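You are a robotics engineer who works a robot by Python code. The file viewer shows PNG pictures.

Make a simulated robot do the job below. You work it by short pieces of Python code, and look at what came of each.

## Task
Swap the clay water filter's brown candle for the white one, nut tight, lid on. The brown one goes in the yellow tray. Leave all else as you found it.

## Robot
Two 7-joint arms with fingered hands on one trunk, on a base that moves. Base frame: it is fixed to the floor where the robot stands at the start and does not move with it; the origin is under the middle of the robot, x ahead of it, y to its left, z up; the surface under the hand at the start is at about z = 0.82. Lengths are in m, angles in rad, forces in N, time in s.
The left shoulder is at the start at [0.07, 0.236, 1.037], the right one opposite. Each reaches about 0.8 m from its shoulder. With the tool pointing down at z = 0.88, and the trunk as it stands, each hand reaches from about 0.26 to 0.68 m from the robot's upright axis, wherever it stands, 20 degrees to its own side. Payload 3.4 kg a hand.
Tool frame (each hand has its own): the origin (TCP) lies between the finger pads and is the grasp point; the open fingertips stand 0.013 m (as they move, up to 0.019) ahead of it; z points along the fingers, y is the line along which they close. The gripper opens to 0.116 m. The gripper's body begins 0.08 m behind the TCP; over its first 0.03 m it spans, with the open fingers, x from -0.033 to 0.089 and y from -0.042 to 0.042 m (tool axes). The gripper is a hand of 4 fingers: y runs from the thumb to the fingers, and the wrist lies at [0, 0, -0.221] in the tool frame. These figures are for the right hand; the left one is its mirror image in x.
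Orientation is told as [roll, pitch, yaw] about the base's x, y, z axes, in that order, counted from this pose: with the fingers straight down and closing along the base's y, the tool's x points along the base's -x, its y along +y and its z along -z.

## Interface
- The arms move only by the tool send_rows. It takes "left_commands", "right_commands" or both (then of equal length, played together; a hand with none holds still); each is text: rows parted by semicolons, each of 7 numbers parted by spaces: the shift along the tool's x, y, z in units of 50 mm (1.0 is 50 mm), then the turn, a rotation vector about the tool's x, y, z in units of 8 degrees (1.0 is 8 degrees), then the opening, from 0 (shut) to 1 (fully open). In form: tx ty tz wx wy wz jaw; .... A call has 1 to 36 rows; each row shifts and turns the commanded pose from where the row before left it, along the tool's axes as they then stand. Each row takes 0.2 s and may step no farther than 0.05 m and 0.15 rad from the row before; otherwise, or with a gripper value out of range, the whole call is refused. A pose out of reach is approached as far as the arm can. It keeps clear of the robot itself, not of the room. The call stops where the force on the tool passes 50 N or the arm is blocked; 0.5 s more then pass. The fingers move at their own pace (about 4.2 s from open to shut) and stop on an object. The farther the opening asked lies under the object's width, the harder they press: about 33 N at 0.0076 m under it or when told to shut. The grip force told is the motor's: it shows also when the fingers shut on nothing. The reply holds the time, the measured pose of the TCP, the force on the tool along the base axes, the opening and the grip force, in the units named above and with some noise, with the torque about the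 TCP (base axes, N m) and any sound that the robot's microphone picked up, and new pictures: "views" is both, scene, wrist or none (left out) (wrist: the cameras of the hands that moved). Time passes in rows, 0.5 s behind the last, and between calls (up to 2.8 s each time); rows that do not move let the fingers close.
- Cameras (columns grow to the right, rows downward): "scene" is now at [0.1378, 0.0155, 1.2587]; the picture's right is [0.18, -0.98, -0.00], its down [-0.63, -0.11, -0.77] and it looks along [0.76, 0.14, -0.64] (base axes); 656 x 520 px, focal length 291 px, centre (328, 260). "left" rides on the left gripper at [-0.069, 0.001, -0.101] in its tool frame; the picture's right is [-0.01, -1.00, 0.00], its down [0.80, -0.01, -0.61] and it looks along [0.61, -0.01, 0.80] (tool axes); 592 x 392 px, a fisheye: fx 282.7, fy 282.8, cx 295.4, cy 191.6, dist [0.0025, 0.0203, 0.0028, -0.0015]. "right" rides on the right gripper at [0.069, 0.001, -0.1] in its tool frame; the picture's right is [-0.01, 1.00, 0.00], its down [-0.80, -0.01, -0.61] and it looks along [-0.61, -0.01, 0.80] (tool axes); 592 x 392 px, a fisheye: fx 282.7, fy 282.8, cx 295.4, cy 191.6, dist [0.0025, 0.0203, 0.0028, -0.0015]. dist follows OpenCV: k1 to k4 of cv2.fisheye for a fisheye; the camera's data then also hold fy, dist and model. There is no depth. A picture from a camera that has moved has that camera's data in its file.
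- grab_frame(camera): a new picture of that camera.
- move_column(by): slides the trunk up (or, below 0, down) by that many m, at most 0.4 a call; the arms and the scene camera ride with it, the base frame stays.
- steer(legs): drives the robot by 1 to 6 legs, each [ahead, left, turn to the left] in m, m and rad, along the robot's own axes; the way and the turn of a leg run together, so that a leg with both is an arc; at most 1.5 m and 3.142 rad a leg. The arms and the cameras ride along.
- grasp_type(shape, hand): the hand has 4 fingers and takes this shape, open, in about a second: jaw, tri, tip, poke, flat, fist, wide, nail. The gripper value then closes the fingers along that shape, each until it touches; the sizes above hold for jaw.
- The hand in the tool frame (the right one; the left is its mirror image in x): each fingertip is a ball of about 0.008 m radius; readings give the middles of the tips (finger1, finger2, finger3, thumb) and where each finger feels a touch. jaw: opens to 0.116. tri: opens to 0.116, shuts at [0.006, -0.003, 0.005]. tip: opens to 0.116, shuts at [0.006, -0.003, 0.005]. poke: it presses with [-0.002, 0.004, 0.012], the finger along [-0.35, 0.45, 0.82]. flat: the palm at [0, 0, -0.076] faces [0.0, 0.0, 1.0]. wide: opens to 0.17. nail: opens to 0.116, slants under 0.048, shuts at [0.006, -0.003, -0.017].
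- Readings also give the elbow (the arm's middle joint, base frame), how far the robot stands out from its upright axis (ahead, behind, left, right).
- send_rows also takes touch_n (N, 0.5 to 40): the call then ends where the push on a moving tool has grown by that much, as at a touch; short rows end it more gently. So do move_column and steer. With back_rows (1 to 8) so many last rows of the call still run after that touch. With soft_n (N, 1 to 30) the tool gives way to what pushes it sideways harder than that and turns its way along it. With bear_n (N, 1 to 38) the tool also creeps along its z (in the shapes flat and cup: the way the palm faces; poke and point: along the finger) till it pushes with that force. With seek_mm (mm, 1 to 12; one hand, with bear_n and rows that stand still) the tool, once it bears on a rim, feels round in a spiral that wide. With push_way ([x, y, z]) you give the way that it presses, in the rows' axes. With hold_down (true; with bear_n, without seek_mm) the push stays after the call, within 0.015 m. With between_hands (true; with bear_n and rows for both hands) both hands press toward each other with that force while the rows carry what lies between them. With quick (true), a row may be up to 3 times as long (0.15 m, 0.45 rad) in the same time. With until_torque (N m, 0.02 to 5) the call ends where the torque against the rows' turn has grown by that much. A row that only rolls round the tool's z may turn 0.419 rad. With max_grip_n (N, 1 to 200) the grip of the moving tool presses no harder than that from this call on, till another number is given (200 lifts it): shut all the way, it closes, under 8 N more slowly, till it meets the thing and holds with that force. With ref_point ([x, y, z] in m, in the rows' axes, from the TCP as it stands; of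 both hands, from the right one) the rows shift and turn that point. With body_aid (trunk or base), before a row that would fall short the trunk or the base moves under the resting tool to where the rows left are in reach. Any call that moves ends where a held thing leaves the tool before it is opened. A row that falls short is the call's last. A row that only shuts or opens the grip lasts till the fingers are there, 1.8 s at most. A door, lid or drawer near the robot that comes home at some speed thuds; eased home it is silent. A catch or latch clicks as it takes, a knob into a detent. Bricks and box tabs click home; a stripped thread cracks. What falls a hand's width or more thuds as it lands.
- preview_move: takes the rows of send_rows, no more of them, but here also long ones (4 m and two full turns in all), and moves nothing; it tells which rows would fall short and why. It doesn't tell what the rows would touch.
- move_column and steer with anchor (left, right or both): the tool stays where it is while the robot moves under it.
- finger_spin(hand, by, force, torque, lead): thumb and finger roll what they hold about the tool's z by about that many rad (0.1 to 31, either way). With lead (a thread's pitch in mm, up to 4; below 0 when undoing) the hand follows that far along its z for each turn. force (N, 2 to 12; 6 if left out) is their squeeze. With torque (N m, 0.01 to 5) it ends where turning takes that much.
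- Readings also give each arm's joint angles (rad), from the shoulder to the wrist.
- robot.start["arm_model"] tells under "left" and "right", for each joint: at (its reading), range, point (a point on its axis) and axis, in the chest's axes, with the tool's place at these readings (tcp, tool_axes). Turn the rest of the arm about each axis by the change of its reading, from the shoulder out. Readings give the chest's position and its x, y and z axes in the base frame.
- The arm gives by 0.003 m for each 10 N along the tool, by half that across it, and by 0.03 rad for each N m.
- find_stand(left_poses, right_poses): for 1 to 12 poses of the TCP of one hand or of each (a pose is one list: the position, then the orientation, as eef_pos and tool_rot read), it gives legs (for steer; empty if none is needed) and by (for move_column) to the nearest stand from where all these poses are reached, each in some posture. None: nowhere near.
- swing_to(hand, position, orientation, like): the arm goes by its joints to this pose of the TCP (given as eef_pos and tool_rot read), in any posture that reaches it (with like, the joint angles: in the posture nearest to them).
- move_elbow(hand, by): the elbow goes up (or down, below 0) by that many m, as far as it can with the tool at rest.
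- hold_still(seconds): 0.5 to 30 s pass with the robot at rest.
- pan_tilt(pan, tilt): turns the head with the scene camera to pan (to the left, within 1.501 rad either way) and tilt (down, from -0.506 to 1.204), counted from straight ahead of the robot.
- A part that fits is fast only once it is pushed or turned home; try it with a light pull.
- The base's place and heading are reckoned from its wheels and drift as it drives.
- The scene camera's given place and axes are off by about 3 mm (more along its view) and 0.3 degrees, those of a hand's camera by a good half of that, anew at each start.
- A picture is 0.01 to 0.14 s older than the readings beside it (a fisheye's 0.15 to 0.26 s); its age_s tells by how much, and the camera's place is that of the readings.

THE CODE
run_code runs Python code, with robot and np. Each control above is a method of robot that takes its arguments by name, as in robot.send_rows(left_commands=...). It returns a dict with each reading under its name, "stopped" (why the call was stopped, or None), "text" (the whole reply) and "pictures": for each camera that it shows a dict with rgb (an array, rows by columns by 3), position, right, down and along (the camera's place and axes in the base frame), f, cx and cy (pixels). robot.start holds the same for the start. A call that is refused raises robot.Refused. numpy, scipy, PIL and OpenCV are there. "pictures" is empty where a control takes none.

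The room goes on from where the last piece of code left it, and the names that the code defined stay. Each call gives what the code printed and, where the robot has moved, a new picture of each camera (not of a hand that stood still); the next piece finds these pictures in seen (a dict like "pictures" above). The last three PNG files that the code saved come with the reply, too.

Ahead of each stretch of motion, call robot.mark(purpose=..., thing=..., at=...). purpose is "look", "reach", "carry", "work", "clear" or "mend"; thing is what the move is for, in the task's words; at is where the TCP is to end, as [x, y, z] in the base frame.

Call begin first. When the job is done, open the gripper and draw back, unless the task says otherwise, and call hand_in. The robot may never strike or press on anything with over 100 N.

Request:
begin()

```text
The code runs in /workdir/runs/start0.
t: 0.0
left_eef_pos: [0.5074, 0.2282, 1.1366]
left_tool_rot: [0.0, 0.002, -0.001]
left_contact_force: [0.9, 0.6, -0.2]
left_wrist_torque: [0.01, -0.03, 0.02]
left_gripper_width: 0.1159
left_finger_force: 0.0
left_shape: jaw
left_fingertips: [[-0.0188, 0.0658, 0.0049], [0.0192, 0.0664, 0.0043], [0.0192, -0.0662, 0.0049], [-0.0195, -0.0661, 0.0049]]
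left_joint angles: [2.379, 0.454, -1.93, 0.939, -0.997, 2.011, -1.089]
left_elbow: [0.2554, 0.3314, 1.2163]
right_eef_pos: [0.5161, -0.1975, 1.1552]
right_tool_rot: [-0.001, -0.001, 0.002]
right_contact_force: [0.5, -0.5, 0.0]
right_wrist_torque: [0.0, 0.02, 0.01]
right_gripper_width: 0.1161
right_finger_force: 0.2
right_shape: jaw
right_fingertips: [[0.0186, 0.0664, 0.0047], [-0.0192, 0.0658, 0.0053], [-0.0184, -0.0659, 0.0049], [0.019, -0.0664, 0.0042]]
right_joint angles: [2.424, 0.25, -2.133, 0.714, -0.812, 2.009, 1.967]
right_elbow: [0.2591, -0.2822, 1.2302]
trunk travel left (down, up): [-0.543, 0.397]
robot x, y, heading: [-0.0017, -0.0002, -0.001]
stands out: [0.603, 0.263, 0.404, 0.354]
chest position: [0.0029, 0.0004, 1.0365]
chest axes: [[1.0, 0.0, -0.003], [0.0, 1.0, -0.0002], [0.003, 0.0002, 1.0]]
head pan, tilt: [0.18, 0.689]
at 0 s; pictures: scene, right, left
```

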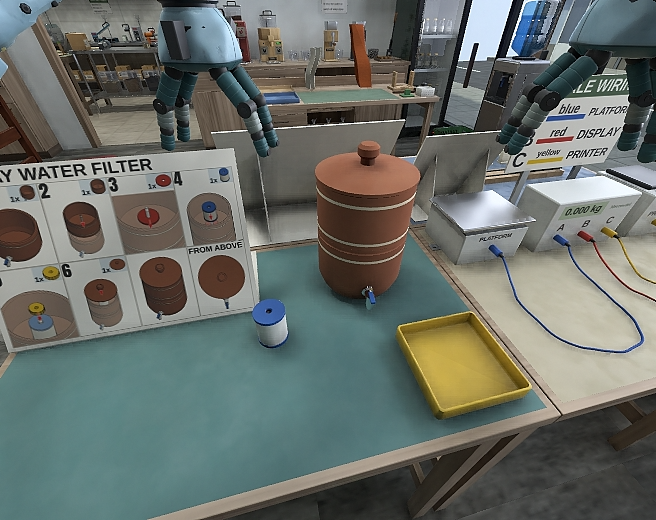

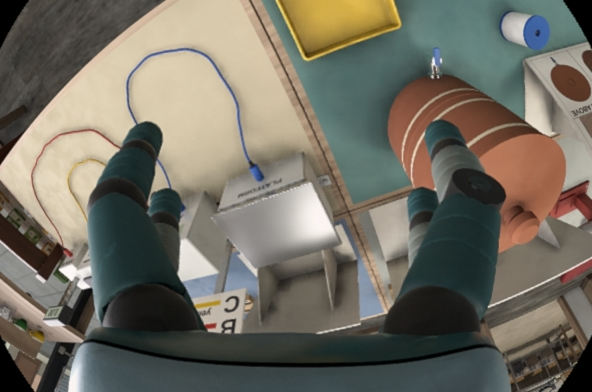

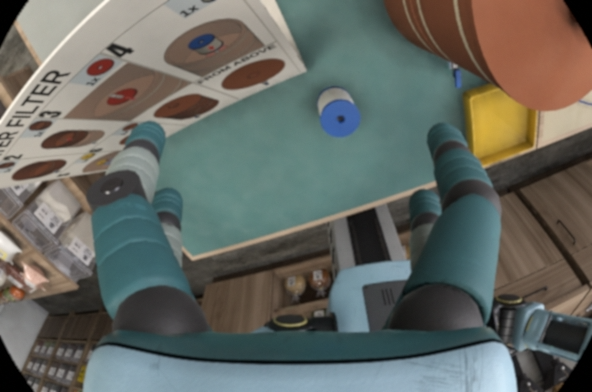

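```python
from PIL import Image
import cv2, json
S=robot.start
print(S.keys())
for k,p in S['pictures'].items():
    print(k,{a:b for a,b in p.items() if a!='rgb'})
print(S['arm_model'])
def crop(img,box,sc,name):
    im=Image.fromarray(img).crop(box)
    im=im.resize((im.width*sc,im.height*sc),Image.LANCZOS); im.save(name)
sc=S['pictures']['scene']['rgb']
crop(sc,(0,130,300,370),4,'a.png')
crop(sc,(230,120,550,430),3,'b.png')
```

```text
dict_keys(['stopped', 'text', 't', 'left_eef_pos', 'left_tool_rot', 'left_contact_force', 'left_wrist_torque', 'left_gripper_width', 'left_finger_force', 'left_shape', 'left_fingertips', 'left_joint angles', 'left_elbow', 'right_eef_pos', 'right_tool_rot', 'right_contact_force', 'right_wrist_torque', 'right_gripper_width', 'right_finger_force', 'right_shape', 'right_fingertips', 'right_joint angles', 'right_elbow', 'trunk travel left (down, up)', 'robot x, y, heading', 'stands out', 'chest position', 'chest axes', 'head pan, tilt', 'pictures', 'arm_model'])
scene {'position': array([0.1378, 0.0155, 1.2587]), 'right': array([ 1.783e-01, -9.840e-01, -3.000e-04]), 'down': array([-0.6287, -0.1136, -0.7693]), 'along': array([ 0.7569,  0.1374, -0.6389]), 'f': 290.8, 'cx': 328.0, 'cy': 260.0, 'age_s': 0.076}
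right {'position': array([ 0.4483, -0.1953,  1.256 ]), 'right': array([1.e-02, 1.e+00, 9.e-04]), 'down': array([ 0.7961, -0.0085,  0.6051]), 'along': array([ 0.6051, -0.0054, -0.7961]), 'f': 282.7, 'cx': 295.4, 'cy': 191.6, 'fy': 282.8, 'dist': array([ 0.0025,  0.0203,  0.0028, -0.0015]), 'model': 'fisheye', 'age_s': 0.168}
left {'position': array([0.5744, 0.2309, 1.2381]), 'right': array([ 0.011 , -1.    , -0.0012]), 'down': array([-0.7949, -0.0094,  0.6067]), 'along': array([-0.6067, -0.0057, -0.7949]), 'f': 282.7, 'cx': 295.4, 'cy': 191.6, 'fy': 282.8, 'dist': array([ 0.0025,  0.0203,  0.0028, -0.0015]), 'model': 'fisheye', 'age_s': 0.25}
{'left': {'at': [2.37819, 0.45413, -1.93086, 0.93811, -0.99606, 2.00992, -1.08909], 'range': [[-1.15192, 2.96706], [-0.40143, 2.56563], [-2.56563, 2.56563], [0.03491, 2.51327], [-2.86234, 2.86234], [-2.00713, 2.00713], [-3.00197, 3.00197]], 'point': [[0.0669, 0.169, 0.0003], [0.0669, 0.2359, 0.0003], [0.1177, 0.2719, 0.0538], [0.2517, 0.3317, 0.18], [0.3346, 0.3154, 0.2358], [0.4998, 0.2289, 0.3243], [0.5, 0.2289, 0.2693]], 'axis': [[0.0, -1.0, -0.0002], [-0.7246, -0.0001, 0.6892], [-0.6194, -0.4385, -0.6512], [0.5716, 0.3167, -0.7569], [-0.8002, 0.4191, -0.429], [0.4629, 0.8864, 0.0024], [-0.0049, -0.0001, 1.0]], 'slides': [False, False, False, False, False, False, False], 'tcp': [0.5008, 0.2289, 0.1029], 'tool_axes': [[-1.0, -0.0004, -0.0049], [-0.0004, 1.0, 0.0001], [0.0049, 0.0001, -1.0]]}, 'right': {'at': [2.42409, 0.25028, -2.13279, 0.71349, -0.81175, 2.00835, 1.96681], 'range': [[-1.15192, 2.96706], [-0.40143, 2.56563], [-2.56563, 2.56563], [0.03491, 2.51327], [-2.86234, 2.86234], [-2.00713, 2.00713], [-3.00197, 3.00197]], 'point': [[0.0669, -0.1694, 0.0003], [0.0669, -0.2363, 0.0002], [0.1189, -0.2566, 0.0603], [0.2559, -0.2806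, 0.1949], [0.3371, -0.2691, 0.2544], [0.5091, -0.197, 0.3429], [0.5094, -0.197, 0.2879]], 'axis': [[0.0, -1.0, -0.0002], [0.7555, 0.0001, -0.6552], [0.6348, -0.2478, 0.7319], [-0.5528, 0.5162, 0.6542], [0.8333, 0.3491, 0.4286], [-0.3856, 0.9226, -0.0018], [0.0057, 0.0004, -1.0]], 'slides': [False, False, False, False, False, False, False], 'tcp': [0.5103, -0.1969, 0.1215], 'tool_axes': [[-1.0, 0.0001, -0.0057], [0.0001, 1.0, 0.0004], [0.0057, 0.0004, -1.0]]}}
at 0 s; pictures: a.png, b.png
```

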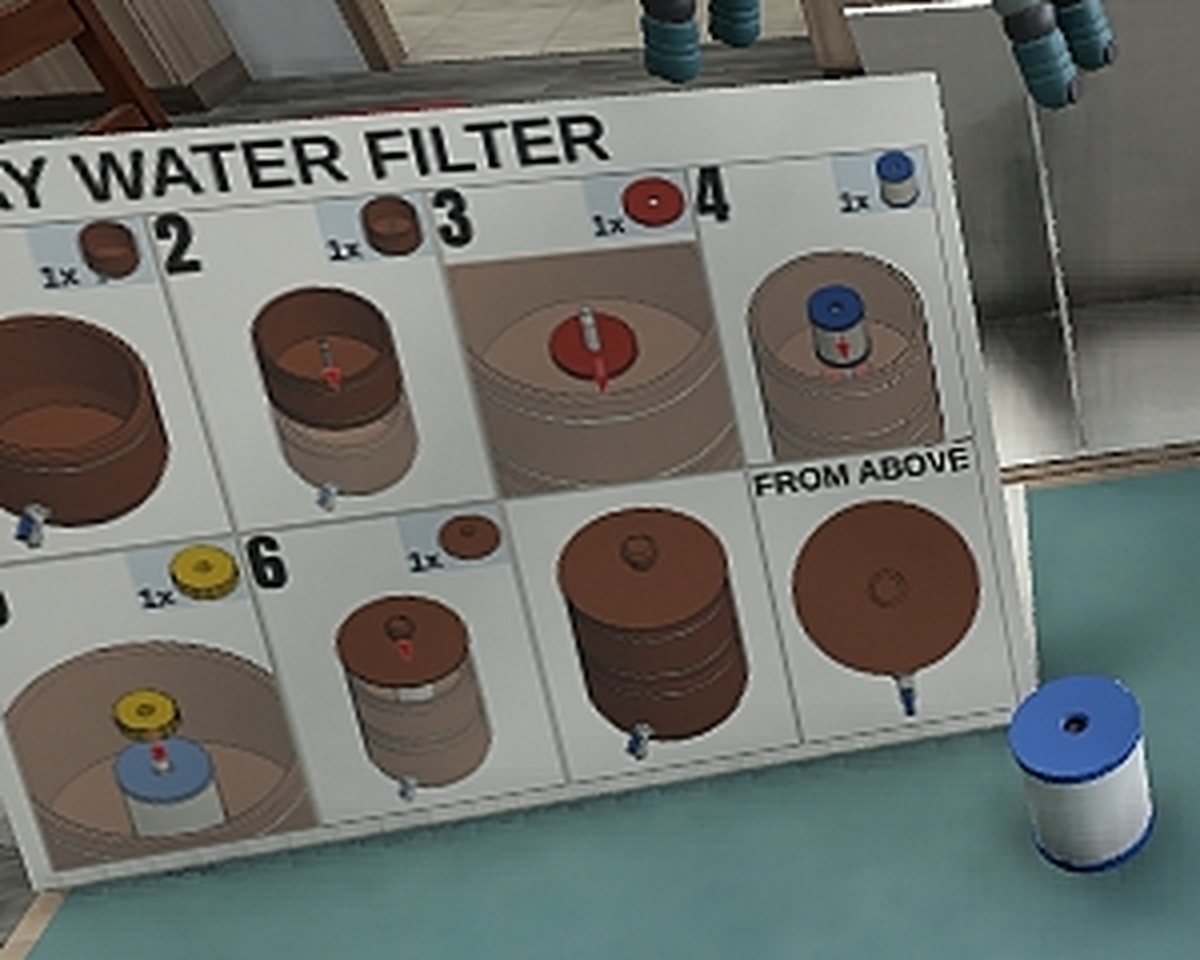

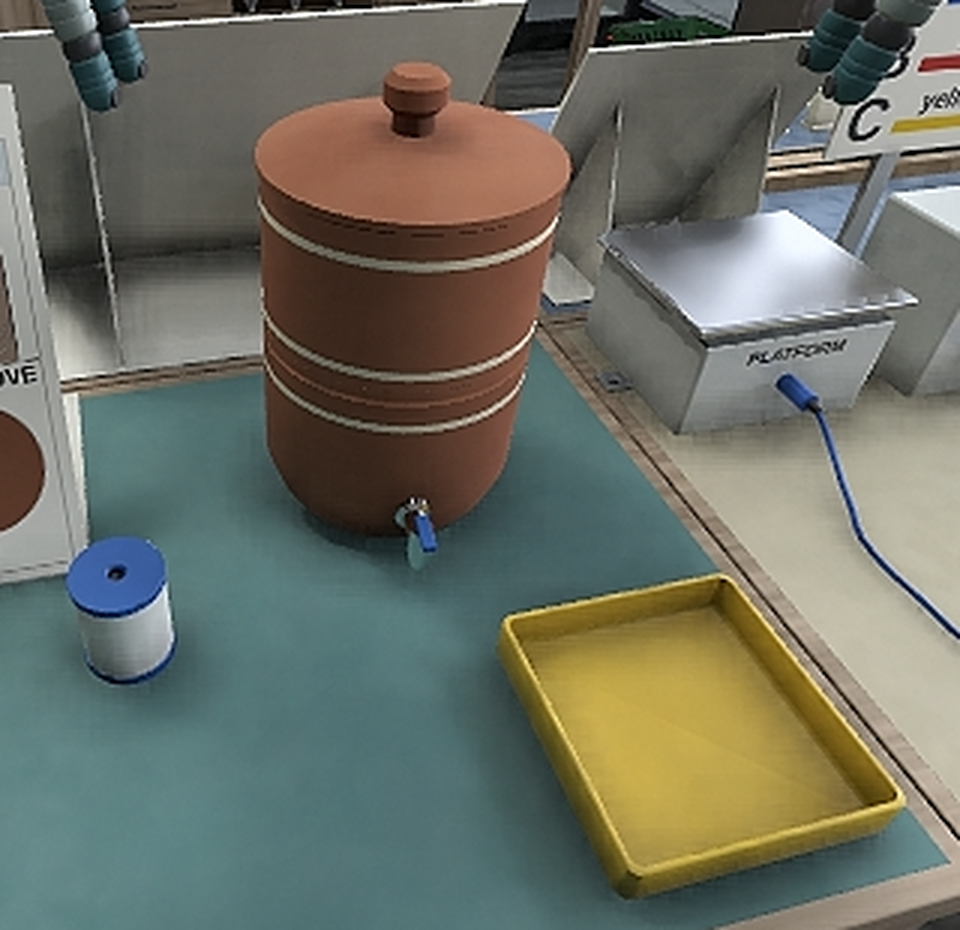

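```python
from scipy.spatial.transform import Rotation as Rot
from scipy.optimize import least_squares
def ray(p,u,v):
    if p.get('model')=='fisheye':
        K=np.array([[p['f'],0,p['cx']],[0,p['fy'],p['cy']],[0,0,1.]])
        x=(u-p['cx'])/p['f']; y=(v-p['cy'])/p['fy']; td=np.hypot(x,y); th=td
        k=p['dist']
        for i in range(20):
            th=td/(1+k[0]*th**2+k[1]*th**4+k[2]*th**6+k[3]*th**8)
        s=np.sin(th)/max(td,1e-9)
        d=np.array([x*s,y*s,np.cos(th)])
    else:
        d=np.array([(u-p['cx'])/p['f'],(v-p['cy'])/p['f'],1.])
    d=d[0]*np.array(p['right'])+d[1]*np.array(p['down'])+d[2]*np.array(p['along'])
    return np.array(p['position']),d/np.linalg.norm(d)
def proj(p,X):
    X=np.atleast_2d(X)-np.array(p['position'])
    x=X@np.array(p['right']);y=X@np.array(p['down']);z=X@np.array(p['along'])
    if p.get('model')=='fisheye':
        r=np.hypot(x,y); th=np.arctan2(r,z);k=p['dist']
        td=th*(1+k[0]*th**2+k[1]*th**4+k[2]*th**6+k[3]*th**8)
        return np.c_[p['cx']+p['f']*td*x/np.maximum(r,1e-9),p['cy']+p['fy']*td*y/np.maximum(r,1e-9)]
    return np.c_[p['cx']+p['f']*x/z,p['cy']+p['f']*y/z]
def onz(p,u,v,z):
    o,d=ray(p,u,v); return o+d*(z-o[2])/d[2]
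def tri(obs):
    A=np.zeros((3,3));b=np.zeros(3);R=[]
    for p,u,v in obs:
        o,d=ray(p,u,v);M=np.eye(3)-np.outer(d,d);A+=M;b+=M@o;R.append((o,M))
    X=np.linalg.solve(A,b)
    return X,[np.linalg.norm(M@(X-o)) for o,M in R]
P0=S['pictures']
def view(p,box,sc,name,pts=None,grid=10):
    im=Image.fromarray(p['rgb']).crop(box)
    im=np.array(im.resize((im.width*sc,im.height*sc),Image.BICUBIC))
    if grid:
        for u in range((box[0]//grid+1)*grid,box[2],grid):
            X=int((u-box[0]+.5)*sc); cv2.line(im,(X,0),(X,8),(255,255,0),1)
            if u%(2*grid)==0: cv2.putText(im,str(u),(X-12,20),0,.4,(255,255,0),1)
        for v in range((box[1]//grid+1)*grid,box[3],grid):
            Y=int((v-box[1]+.5)*sc); cv2.line(im,(0,Y),(8,Y),(255,255,0),1)
            if v%(2*grid)==0: cv2.putText(im,str(v),(10,Y+4),0,.4,(255,255,0),1)
    if pts is not None:
        for u,v in proj(p,pts):
            cv2.circle(im,(int((u-box[0]+.5)*sc),int((v-box[1]+.5)*sc)),1,(0,255,0),-1)
    Image.fromarray(im).save(name)
view(P0['scene'],(300,130,440,320),6,'a.png')
view(P0['right'],(370,0,592,260),4,'b.png')
view(P0['left'],(300,0,592,180),4,'c.png')
```

```text
at 0 s; pictures: a.png, b.png, c.png
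```

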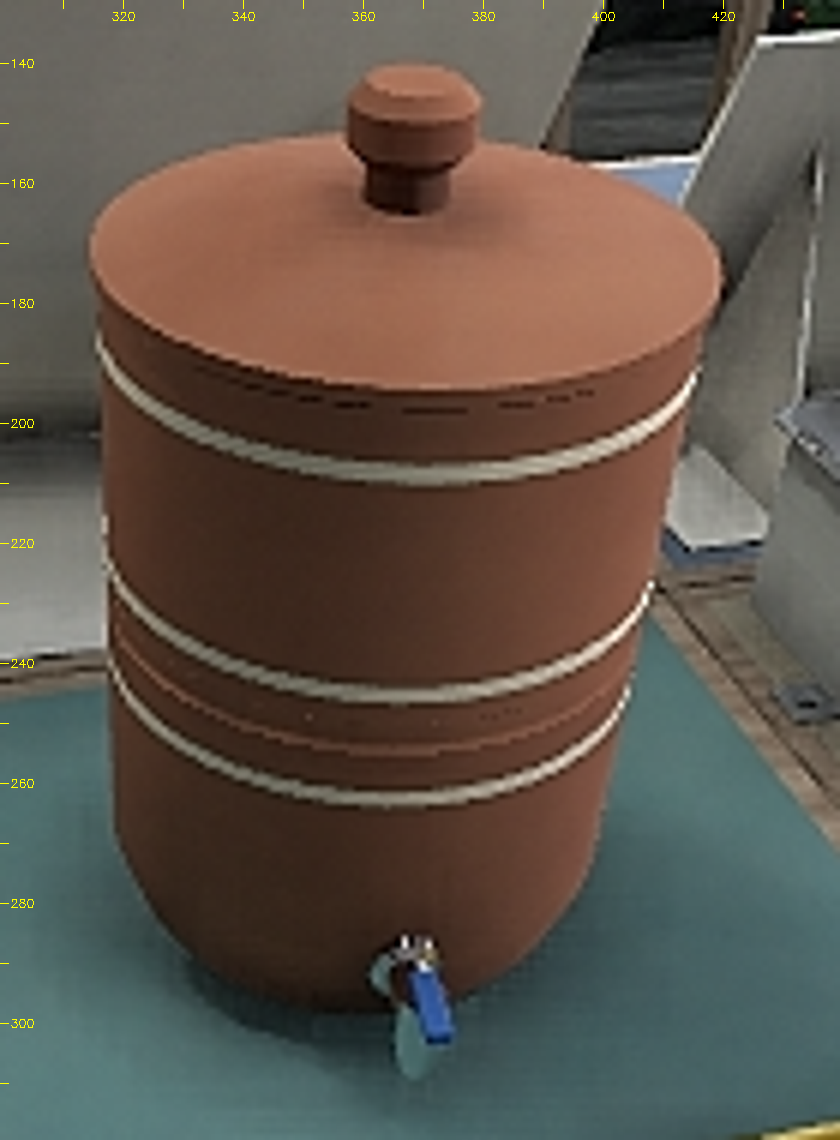

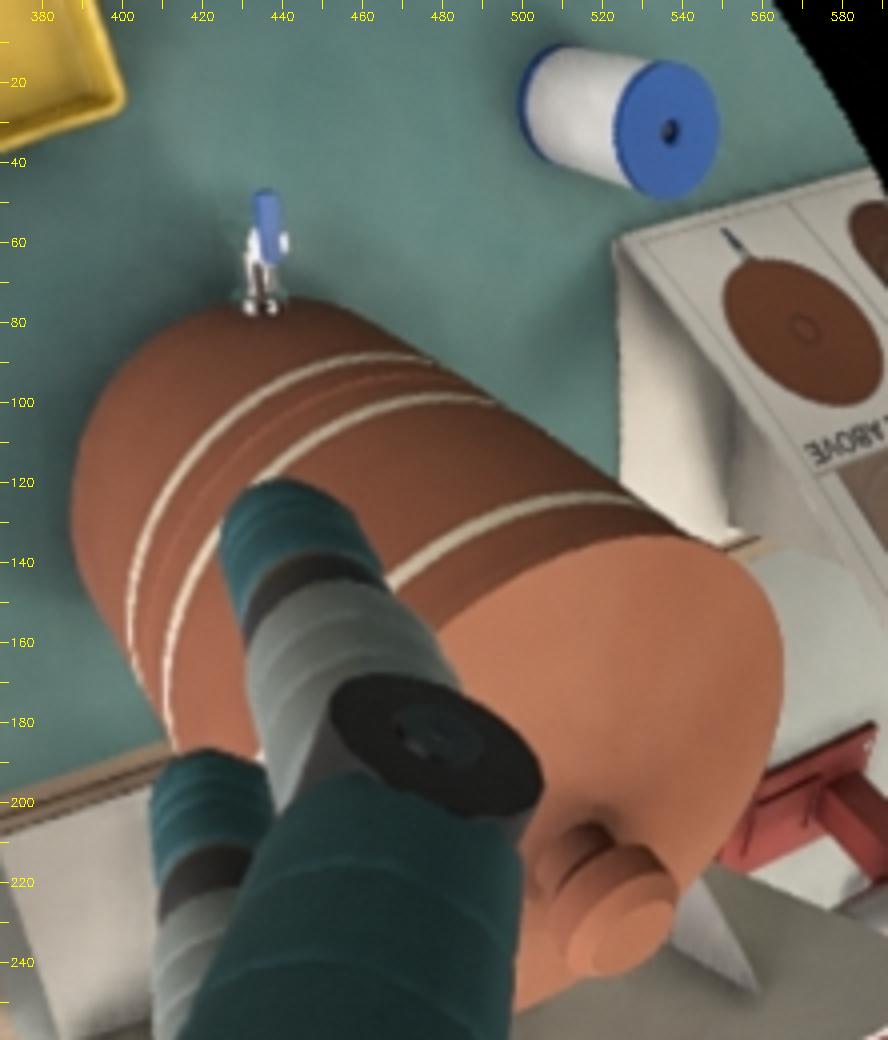

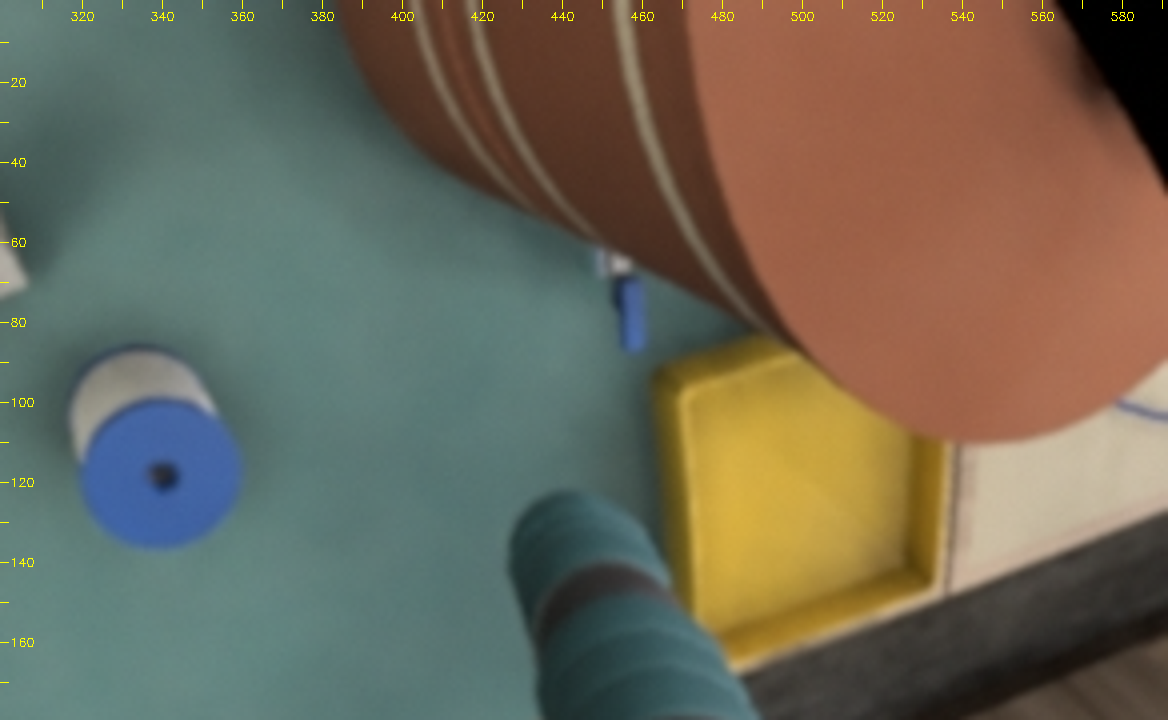

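```python
view(P0['scene'],(240,285,300,355),12,'a.png',grid=5)
sc_,r_,l_=P0['scene'],P0['right'],P0['left']
print('knob top',tri([(sc_,369,144),(r_,524.5,233)]))
print('candle top',tri([(sc_,268.3,310.4),(r_,537,32.2),(l_,340.3,118.5)]))
print('tap tip',tri([(sc_,372.5,302.5),(r_,436,47),(l_,458,87)]))
print('tray corner',tri([(sc_,398,326),(r_,400,25),(l_,470,97)]))
for uv in [(398,326),(471,312),(531,386),(440,409),(439,418),(547,407),(150,519),(257,309),(10,352),(408,228),(272,347)]:
    print(uv,onz(sc_,*uv,0.82).round(3),onz(sc_,*uv,0.845).round(3))
```

```text
knob top (array([0.61921337, 0.03600071, 1.10392085]), [np.float64(2.3298486500357022e-06), np.float64(2.329848649935084e-06)])
candle top (array([0.43069009, 0.16929745, 0.88811549]), [np.float64(0.0005869426915554921), np.float64(0.0003590368178954216), np.float64(0.0005118139241621755)])
tap tip (array([ 4.88581741e-01, -5.69183387e-04,  8.77266829e-01]), [np.float64(0.0010797907054285465), np.float64(0.0010446981911596239), np.float64(0.00042056240009596)])
tray corner (array([ 0.46761344, -0.04753787,  0.84835293]), [np.float64(0.0012661128581944057), np.float64(0.002162654739431351), np.float64(0.0013277028224681134)])
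(398, 326) [ 0.492 -0.052  0.82 ] [ 0.472 -0.048  0.845]
(471, 312) [ 0.551 -0.192  0.82 ] [ 0.528 -0.18   0.845]
(531, 386) [ 0.413 -0.255  0.82 ] [ 0.397 -0.239  0.845]
(440, 409) [ 0.352 -0.112  0.82 ] [ 0.339 -0.105  0.845]
(439, 418) [ 0.338 -0.109  0.82 ] [ 0.327 -0.102  0.845]
(547, 407) [ 0.382 -0.267  0.82 ] [ 0.369 -0.251  0.845]
(150, 519) [0.167 0.227 0.82 ] [0.165 0.215 0.845]
(257, 309) [0.485 0.22  0.82 ] [0.465 0.209 0.845]
(10, 352) [0.318 0.601 0.82 ] [0.308 0.568 0.845]
(408, 228) [ 0.83 -0.08  0.82] [ 0.791 -0.075  0.845]
(272, 347) [0.408 0.163 0.82 ] [0.392 0.155 0.845]
at 0 s; pictures: a.png
```

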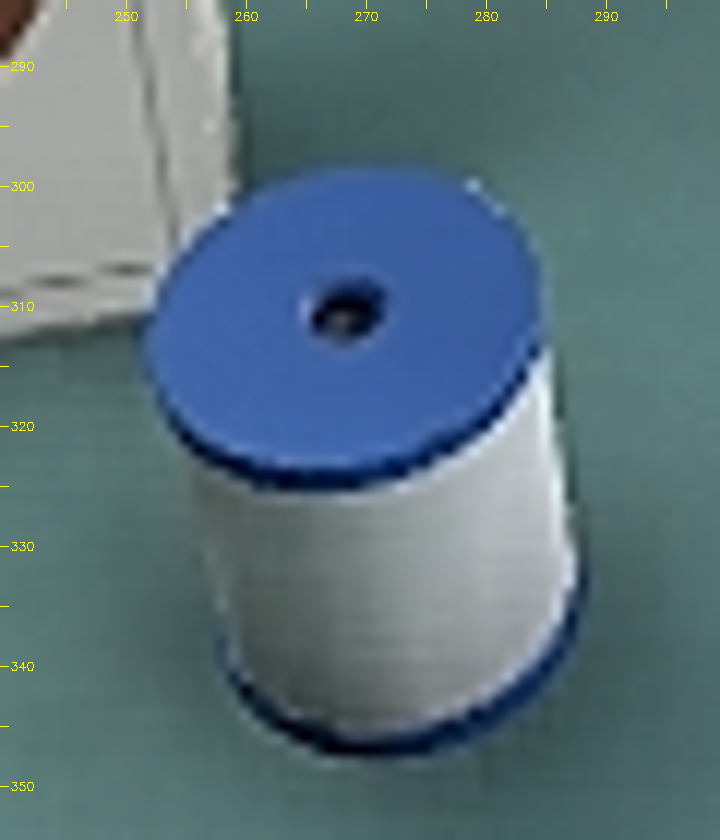

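```python
def circ(c,r,z,n=60):
    t=np.linspace(0,2*np.pi,n,endpoint=False)
    return np.c_[c[0]+r*np.cos(t),c[1]+r*np.sin(t),np.full(n,z)]
def fitcirc(obs,x0,fixz=None):
    def f(x):
        z=x[3] if fixz is None else fixz
        out=[]
        for p,pts in obs:
            C=proj(p,circ(x[:2],x[2],z,720))
            for q in pts:
                X=onz(p,*q,z); d=X[:2]-x[:2]; n=np.linalg.norm(d)
                dd=np.linalg.norm(C-np.array(q),axis=1); i=dd.argmin()
                t=C[(i+1)%720]-C[i-1]; t/=np.linalg.norm(t); e=np.array(q)-C[i]
                out.append(abs(t[0]*e[1]-t[1]*e[0])*np.sign(n-x[2]))
        return out
    s=least_squares(f,x0,diff_step=1e-4); return s.x.round(4),np.round(s.fun,1)
def zp(pts,box,sc): return [((x)/sc-.5+box[0],(y)/sc-.5+box[1]) for x,y in pts]
print('lid',fitcirc([(sc_,zp([(90,250),(120,305),(250,368),(420,390),(600,370),(700,320),(723,270),(690,215),(130,195)],(300,130),6)),(r_,zp([(440,635),(550,562),(660,535),(750,570),(783,650)],(370,0),4)),(l_,zp([(686,20),(705,150),(790,335),(900,420),(1000,443),(1100,412)],(300,0),4))],[.62,.036,.09,1.06]))
print('candle',fitcirc([(sc_,zp([(145,340),(180,425),(310,468),(440,440),(520,365),(543,290),(500,205),(380,166),(240,205)],(240,285),12)),(l_,zp([(82,475),(160,398),(242,470),(160,549)],(300,0),4)),(r_,zp([(618,125),(665,60),(719,130),(668,199)],(370,0),4))],[.43,.169,.025,.888]))
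C=np.array([.619,.036])
view(sc_,(300,130,440,320),6,'a.png',np.r_[circ(C,.016,1.098,30),circ(C,.016,1.086,30),circ(C,.011,1.072,30),circ(C,.083,.82),circ(C,.083,.93)])
view(sc_,(240,285,300,355),12,'b.png',np.r_[circ([.4307,.1693],.026,.888),circ([.4307,.1693],.026,.82)],5)
```

```text
lid (array([0.6146, 0.0367, 0.0874, 1.0629]), array([-0.3,  0.2,  0.7,  0.5,  0.5,  0.4,  0.4,  0.2, -1.3, -0.9, -0.8,
       -0.6, -0.3, -0.3, -0.2,  0.8,  0.8, -1. ,  0.4,  1. ]))
candle (array([0.4309, 0.1693, 0.0273, 0.8879]), array([-0.4, -0.4, -0.5, -0. , -0.1,  0.1,  0.2,  0.1, -0.3,  0.4,  0.2,
       -0.6,  0.3,  0.4,  0.5,  0.4, -0.3]))
at 0 s; pictures: a.png, b.png
```

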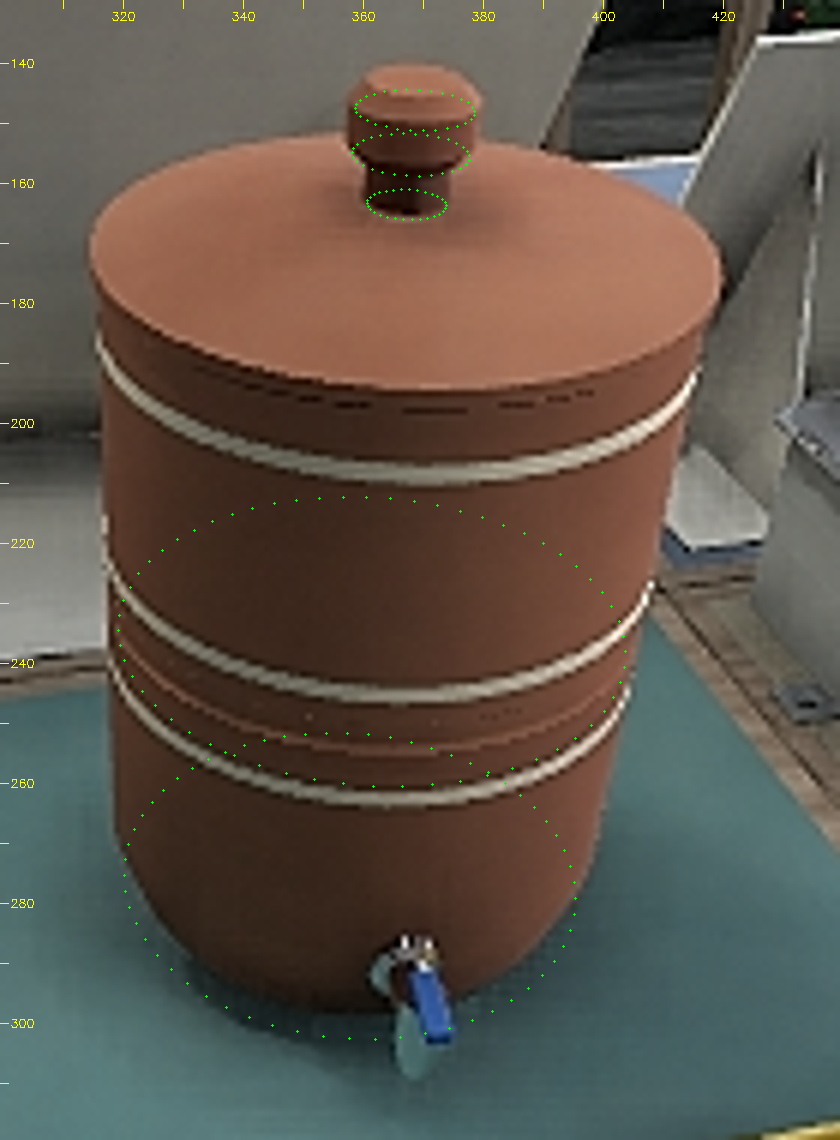

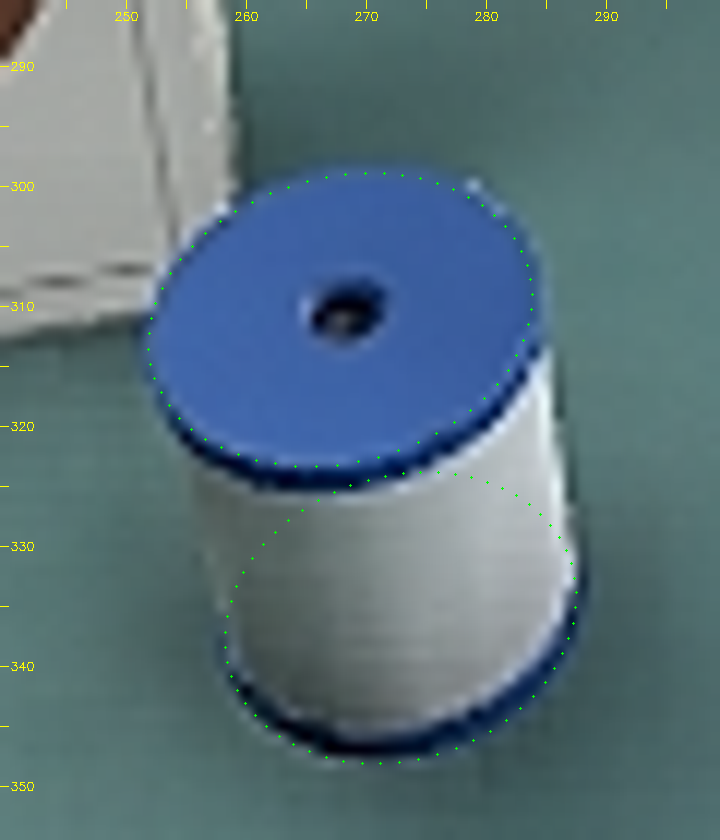

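```python
for uv in [(362,212),(372,262),(385,285)]:
    o,d=ray(l_,*uv); print(uv,(o+d*(0-o[1])/d[1]).round(3))
view(l_,(250,170,592,392),3,'a.png')
view(sc_,(300,360,656,520),3,'b.png')
R_=[[.616,.036,1.095,0,0,0.3],[.616,.036,1.16,0,0,0.3],[.616,.036,.99,0,0,0.3],[.431,.169,.87,0,0,0.3],[.43,-.145,.87,0,0,0.3]]
L_=[[.616,.036,1.03,0,0,0],[.616,.036,1.12,0,0,0]]
print(robot.find_stand(left_poses=L_,right_poses=R_))
print(robot.find_stand(left_poses=R_,right_poses=L_))
```

```text
(362, 212) [-0.045  0.     0.536]
(372, 262) [-0.067 -0.     0.734]
(385, 285) [-0.01   0.     0.855]
{'stopped': None, 'text': 'legs: [[0.15, 0.0, 0.0]]\nby: 0.2', 'legs': [[0.15, 0.0, 0.0]], 'by': 0.2, 'pictures': {}}
{'stopped': None, 'text': 'legs: [[0.15, 0.0, 0.0]]\nby: 0.2', 'legs': [[0.15, 0.0, 0.0]], 'by': 0.2, 'pictures': {}}
at 0 s; pictures: scene, a.png, b.png
```

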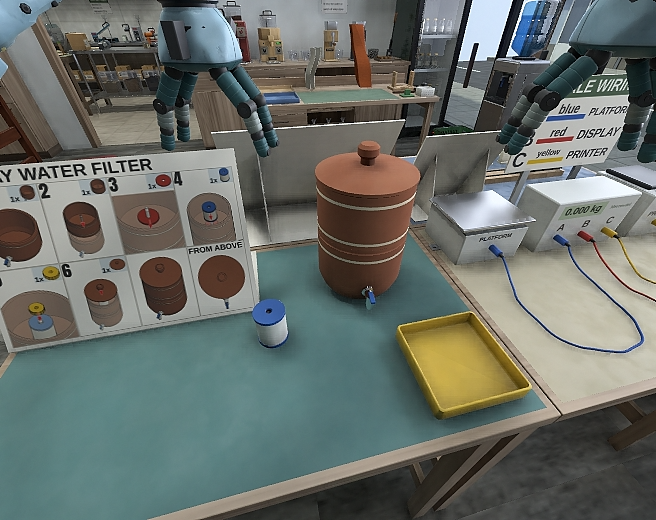

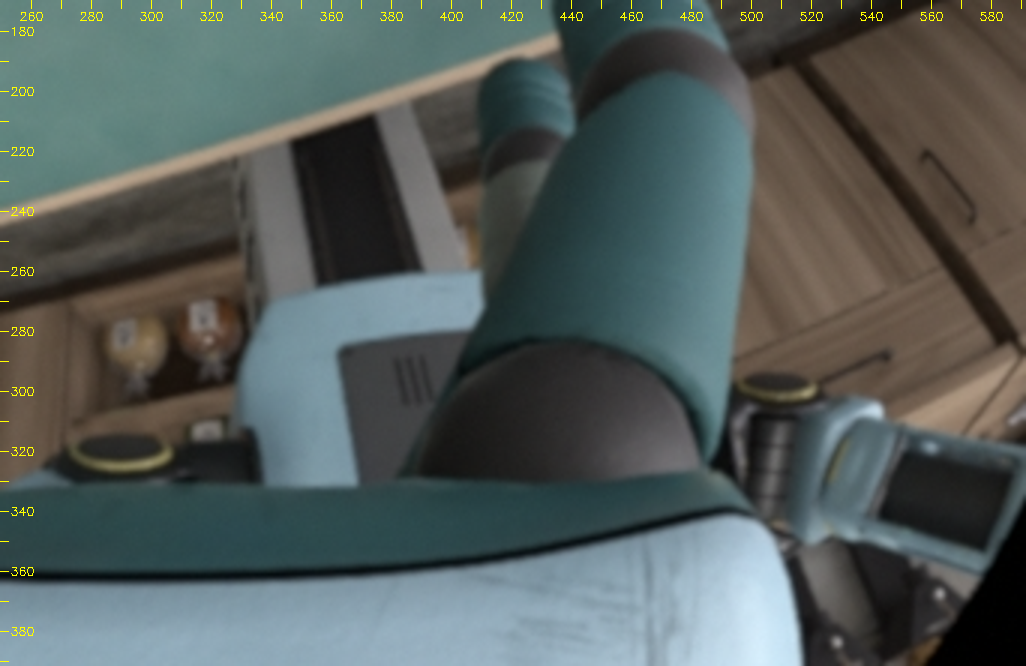

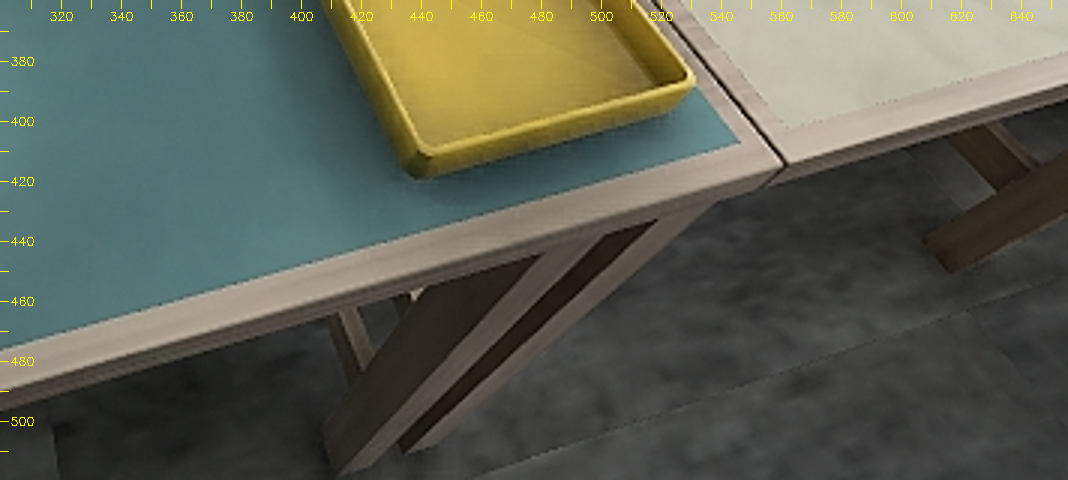

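```python
for uv in [(408,503),(412,517),(423,514),(434,511)]:
    print(uv,onz(sc_,*uv,0).round(3))
print('edge',onz(sc_,300,488,.823).round(3),onz(sc_,560,414,.823).round(3))
# board corners
print('board bottom right',tri([(sc_,258,309),(r_,523.5,59),(l_,306,71)]))
o,d=ray(sc_,233,149)
for z in (1.0,1.03,1.06,1.09): print((o+d*(z-o[2])/d[2]).round(3), proj(l_,o+d*(z-o[2])/d[2]), proj(r_,o+d*(z-o[2])/d[2]))
R0=np.diag([-1.,1,-1])
def RM(rpy): return Rot.from_euler('xyz',rpy).as_matrix()@R0
AM=S['arm_model']
def fk(h,q):
    m=AM[h]; R=np.eye(3); t=np.zeros(3); pts=[]
    for i in range(7):
        a=np.array(m['axis'][i]);a/=np.linalg.norm(a);p=np.array(m['point'][i])
        pts.append(R@p+t)
        Ri=Rot.from_rotvec(a*(q[i]-m['at'][i])).as_matrix()
        t=t+R@(p-Ri@p);R=R@Ri
    return R@np.array(m['tcp'])+t,R@np.array(m['tool_axes']).T,pts
def ik(h,p,rpy,chest,q0,head=0):
    m=AM[h];lo,hi=np.array(m['range']).T
    Rc=Rot.from_euler('z',head).as_matrix()
    pt=Rc.T@(np.array(p)-chest);Rt=Rc.T@RM(rpy)
    def f(q):
        P,R,_=fk(h,q); return np.r_[(P-pt)*10,Rot.from_matrix(Rt.T@R).as_rotvec(),0.01*(q-q0)[:6]]
    s=least_squares(f,np.clip(q0,lo+.01,hi-.01),bounds=(lo,hi)); return s.x.round(2),round(np.linalg.norm(s.fun[:6]),3)
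for chest in ([.13,.03,1.24],[.13,.03,1.30]):
  print(chest)
  for h in ('left','right'):
    q0=np.array(AM[h]['at'])
    for p in ([.616,.036,1.16],[.616,.036,1.0],[.431,.169,.87],[.43,-.145,.87],[.35,.05,.87],[.32,.29,.87]):
        print(h,p,ik(h,p,[0,0,0],np.array(chest),q0))
```

```text
(408, 503) [ 0.413 -0.209  0.   ]
(412, 517) [ 0.379 -0.22   0.   ]
(423, 514) [ 0.393 -0.256  0.   ]
(434, 511) [ 0.408 -0.293  0.   ]
edge [0.224 0.066 0.823] [ 0.374 -0.279  0.823]
board bottom right (array([0.48102072, 0.21499268, 0.82453753]), [np.float64(0.001039247859591304), np.float64(0.0018055347105867946), np.float64(0.0014010135277044626)])
[0.841 0.392 1.   ] [[ 106.45877984 -237.37199465]] [[559.92641142 260.10821184]]
[0.76  0.348 1.03 ] [[ 130.39964291 -202.36666047]] [[576.46583874 246.42578698]]
[0.678 0.305 1.06 ] [[ 168.94563854 -142.66962944]] [[597.53712824 227.80415615]]
[0.597 0.261 1.09 ] [[233.1398706  -34.78536209]] [[624.84631953 201.47564834]]
[0.13, 0.03, 1.24]
left [0.616, 0.036, 1.16] (array([ 2.09,  0.17, -1.85,  1.27, -1.03,  1.56, -0.54]), np.float64(0.0))
left [0.616, 0.036, 1.0] (array([ 1.84,  0.18, -1.98,  1.4 , -1.24,  1.27, -0.45]), np.float64(0.0))
left [0.431, 0.169, 0.87] (array([ 1.7 ,  0.71, -2.27,  2.28, -1.92,  1.05,  0.06]), np.float64(0.0))
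left [0.43, -0.145, 0.87] (array([ 1.5 , -0.4 , -2.01,  1.29, -1.52,  1.16,  0.13]), np.float64(0.0))
left [0.35, 0.05, 0.87] (array([ 1.6 ,  0.18, -2.14,  2.24, -1.92,  1.12,  0.56]), np.float64(0.0))
left [0.32, 0.29, 0.87] (array([ 1.8 ,  1.48, -2.57,  2.51, -2.03,  1.18, -0.47]), np.float64(0.205))
right [0.616, 0.036, 1.16] (array([ 2.19,  0.08, -2.01,  1.23, -0.86,  1.48,  2.54]), np.float64(0.0))
right [0.616, 0.036, 1.0] (array([ 1.94,  0.08, -2.13,  1.36, -1.06,  1.17,  2.64]), np.float64(0.0))
right [0.431, 0.169, 0.87] (array([ 1.8 , -0.4 , -2.26,  1.42, -1.  ,  0.84,  3.  ]), np.float64(0.136))
right [0.43, -0.145, 0.87] (array([ 1.44,  0.99, -2.02,  2.32, -2.02,  1.23,  3.  ]), np.float64(0.001))
right [0.35, 0.05, 0.87] (array([ 2.21, -0.4 , -2.44,  2.06, -0.73,  0.31,  3.  ]), np.float64(0.179))
right [0.32, 0.29, 0.87] (array([ 0.37, -0.4 , -1.39,  1.43, -2.8 ,  1.62,  3.  ]), np.float64(0.287))
[0.13, 0.03, 1.3]
left [0.616, 0.036, 1.16] (array([ 2.  ,  0.19, -1.9 ,  1.36, -1.1 ,  1.44, -0.5 ]), np.float64(0.0))
left [0.616, 0.036, 1.0] (array([ 1.72,  0.15, -2.04,  1.36, -1.31,  1.18, -0.44]), np.float64(0.0))
left [0.431, 0.169, 0.87] (array([ 1.54,  0.64, -2.31,  2.14, -2.06,  0.97,  0.09]), np.float64(0.0))
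left [0.43, -0.145, 0.87] (array([ 1.24, -0.4 , -2.  ,  1.14, -1.73,  1.18,  0.07]), np.float64(0.0))
left [0.35, 0.05, 0.87] (array([ 1.45,  0.14, -2.24,  2.1 , -2.07,  1.06,  0.56]), np.float64(0.0))
left [0.32, 0.29, 0.87] (array([ 1.5 ,  1.36, -2.57,  2.48, -2.53,  1.02, -0.15]), np.float64(0.001))
right [0.616, 0.036, 1.16] (array([ 2.11,  0.1 , -2.05,  1.32, -0.93,  1.35,  2.59]), np.float64(0.0))
right [0.616, 0.036, 1.0] (array([ 1.82,  0.04, -2.19,  1.32, -1.12,  1.08,  2.66]), np.float64(0.0))
right [0.431, 0.169, 0.87] (array([ 0.7 , -0.18, -1.44,  1.33, -2.46,  1.61,  3.  ]), np.float64(0.001))
right [0.43, -0.145, 0.87] (array([ 1.26,  0.92, -2.02,  2.18, -2.17,  1.14,  3.  ]), np.float64(0.001))
right [0.35, 0.05, 0.87] (array([ 1.93, -0.4 , -2.56,  1.89, -0.87,  0.33,  3.  ]), np.float64(0.24))
right [0.32, 0.29, 0.87] (array([ 0.34, -0.4 , -1.43,  1.26, -2.83,  1.47,  3.  ]), np.float64(0.256))
at 0 s; pictures: none, as the robot has not moved
```

```python
robot.mark(purpose="reach",thing="filter lid",at=[0.616,0.036,1.094])
r=robot.move_column(by=0.26,anchor="both"); print(r['text'])
r=robot.pan_tilt(pan=0.0,tilt=1.05); print(r['text'])
```

```text
t: 4.2
left_eef_pos: [0.5071, 0.2295, 1.1356]
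left_tool_rot: [0.0, 0.004, -0.001]
left_contact_force: [0.0, -0.2, 0.1]
left_wrist_torque: [-0.03, 0.06, -0.02]
left_gripper_width: 0.1159
left_finger_force: 0.0
left_shape: jaw
left_fingertips: [[-0.0188, 0.0658, 0.0049], [0.0192, 0.0664, 0.0043], [0.0192, -0.0662, 0.0049], [-0.0195, -0.0661, 0.0049]]
left_joint angles: [2.108, 0.771, -2.1, 1.625, -1.199, 1.426, -0.846]
left_elbow: [0.2623, 0.4105, 1.3911]
right_eef_pos: [0.5173, -0.1965, 1.1527]
right_tool_rot: [-0.001, 0.001, 0.002]
right_contact_force: [-0.4, 0.7, 0.1]
right_wrist_torque: [-0.03, -0.01, 0.0]
right_gripper_width: 0.1161
right_finger_force: 0.1
right_shape: jaw
right_fingertips: [[0.0186, 0.0664, 0.0047], [-0.0192, 0.0658, 0.0053], [-0.0184, -0.0659, 0.0049], [0.019, -0.0664, 0.0042]]
right_joint angles: [2.26, 0.583, -2.288, 1.553, -0.99, 1.333, 2.264]
right_elbow: [0.2657, -0.3697, 1.4319]
trunk travel left (down, up): [-0.803, 0.137]
robot x, y, heading: [-0.0017, -0.0002, -0.001]
stands out: [0.604, 0.263, 0.485, 0.446]
chest position: [0.0027, 0.0011, 1.2935]
chest axes: [[1.0, 0.0, -0.003], [0.0, 1.0, -0.0001], [0.003, 0.0001, 1.0]]
head pan, tilt: [0.18, 0.689]
t: 5.5
left_eef_pos: [0.5076, 0.2277, 1.1367]
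left_tool_rot: [0.0, 0.002, -0.001]
left_contact_force: [-0.9, -0.2, -0.1]
left_wrist_torque: [0.01, -0.02, -0.01]
left_gripper_width: 0.1159
left_finger_force: 0.1
left_shape: jaw
left_fingertips: [[-0.0188, 0.0658, 0.0049], [0.0192, 0.0664, 0.0043], [0.0192, -0.0662, 0.0049], [-0.0195, -0.0661, 0.0049]]
left_joint angles: [2.112, 0.773, -2.098, 1.627, -1.199, 1.428, -0.845]
left_elbow: [0.2585, 0.4086, 1.3919]
right_eef_pos: [0.5171, -0.1958, 1.1536]
right_tool_rot: [-0.001, 0.001, 0.002]
right_contact_force: [0.8, -0.6, 0.3]
right_wrist_torque: [-0.01, 0.02, 0.0]
right_gripper_width: 0.1161
right_finger_force: 0.1
right_shape: jaw
right_fingertips: [[0.0186, 0.0664, 0.0047], [-0.0192, 0.0658, 0.0053], [-0.0184, -0.0659, 0.0049], [0.019, -0.0664, 0.0042]]
right_joint angles: [2.26, 0.583, -2.286, 1.552, -0.99, 1.335, 2.262]
right_elbow: [0.2682, -0.3682, 1.4334]
trunk travel left (down, up): [-0.803, 0.137]
robot x, y, heading: [-0.0017, -0.0002, -0.001]
stands out: [0.603, 0.263, 0.486, 0.446]
chest position: [0.0028, 0.0012, 1.2933]
chest axes: [[1.0, 0.0, -0.0031], [0.0, 1.0, -0.0002], [0.0031, 0.0002, 1.0]]
head pan, tilt: [0.0, 1.051]
at 5 s; pictures: scene
```

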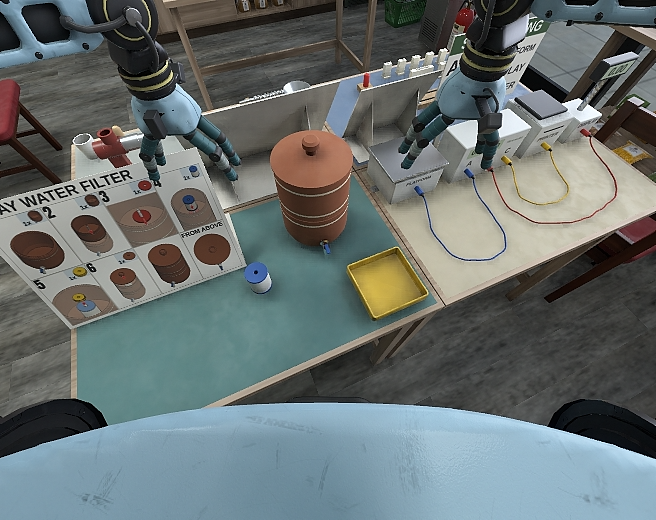

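```python
s1=seen['scene']
print('board top corner',tri([(sc_,233,149),(s1,196,148)]))
print('knob',tri([(sc_,369,144),(r_,524.5,233),(s1,310,141.5)]))
print('leg',tri([(sc_,412,517),(s1,375,364)]))
r=robot.steer(legs=[[0.11,0.02,0]],anchor="both"); print(r['text'])
```

```text
board top corner (array([0.61715722, 0.27196054, 1.08243229]), [np.float64(1.9762135231609742e-05), np.float64(1.976213523169681e-05)])
knob (array([0.6170419 , 0.0358989 , 1.10295849]), [np.float64(0.0015789396737260549), np.float64(0.002252994527613474), np.float64(0.003636409900392345)])
leg (array([ 0.43017139, -0.27146801, -0.27038907]), [np.float64(0.0007677474764422882), np.float64(0.0007677474764422961)])
t: 8.7
left_eef_pos: [0.5078, 0.2277, 1.1366]
left_tool_rot: [0.0, 0.004, 0.001]
left_contact_force: [0.1, -0.2, -0.3]
left_wrist_torque: [-0.03, 0.01, -0.01]
left_gripper_width: 0.1159
left_finger_force: 0.0
left_shape: jaw
left_fingertips: [[-0.0188, 0.0658, 0.0049], [0.0192, 0.0664, 0.0043], [0.0192, -0.0662, 0.0049], [-0.0195, -0.0661, 0.0049]]
left_joint angles: [2.25, 0.988, -2.115, 2.126, -1.244, 1.428, -0.557]
left_elbow: [0.3195, 0.4723, 1.3947]
right_eef_pos: [0.5176, -0.1957, 1.1539]
right_tool_rot: [-0.001, 0.001, 0.002]
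right_contact_force: [0.4, -0.1, 0.2]
right_wrist_torque: [0.01, 0.0, -0.03]
right_gripper_width: 0.1161
right_finger_force: 0.1
right_shape: jaw
right_fingertips: [[0.0186, 0.0664, 0.0047], [-0.0192, 0.0658, 0.0053], [-0.0184, -0.0659, 0.0049], [0.019, -0.0664, 0.0042]]
right_joint angles: [2.515, 0.873, -2.382, 2.072, -1.079, 1.319, 2.466]
right_elbow: [0.3084, -0.4128, 1.441]
trunk travel left (down, up): [-0.804, 0.136]
robot x, y, heading: [0.1096, 0.0215, 0.002]
stands out: [0.494, 0.263, 0.523, 0.509]
chest position: [0.1138, 0.0203, 1.296]
chest axes: [[1.0, 0.0006, -0.0026], [-0.0006, 1.0, 0.0], [0.0026, 0.0, 1.0]]
head pan, tilt: [0.0, 1.051]
at 9 s; pictures: scene
```

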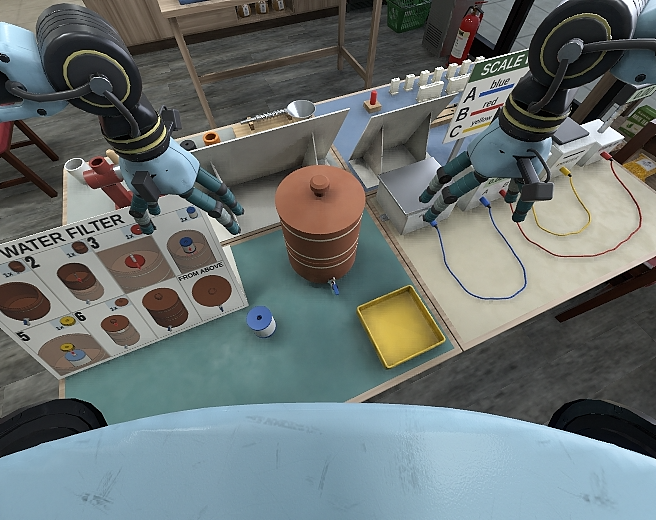

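```python
def grab(c): 
    r=robot.grab_frame(camera=c); return r['pictures'][c]
last=r
rr=robot.grab_frame(camera='scene'); print(rr.keys()); print(rr['text'][:300])
s2=rr['pictures']['scene']; l2=grab('left'); r2=grab('right')
print(s2['position'],proj(s2,l2['position']),proj(s2,r2['position']))
view(s2,(265,155,375,300),8,'a.png',np.r_[circ([.6146,.0367],.0874,1.0629)],5)
view(r2,(440,0,592,260),4,'b.png',np.r_[circ([.6146,.0367],.0874,1.0629),circ([.4309,.1693],.027,.888,20)])
view(l2,(300,0,592,180),4,'c.png',np.r_[circ([.6146,.0367],.0874,1.0629),circ([.4309,.1693],.027,.888,20)])
```

```text
dict_keys(['stopped', 'text', 'taken', 'pictures'])
taken
[0.2301 0.0202 1.4915] [[171.45628233 130.77671461]] [[527.51609606 193.21863029]]
at 9 s; pictures: a.png, b.png, c.png
```

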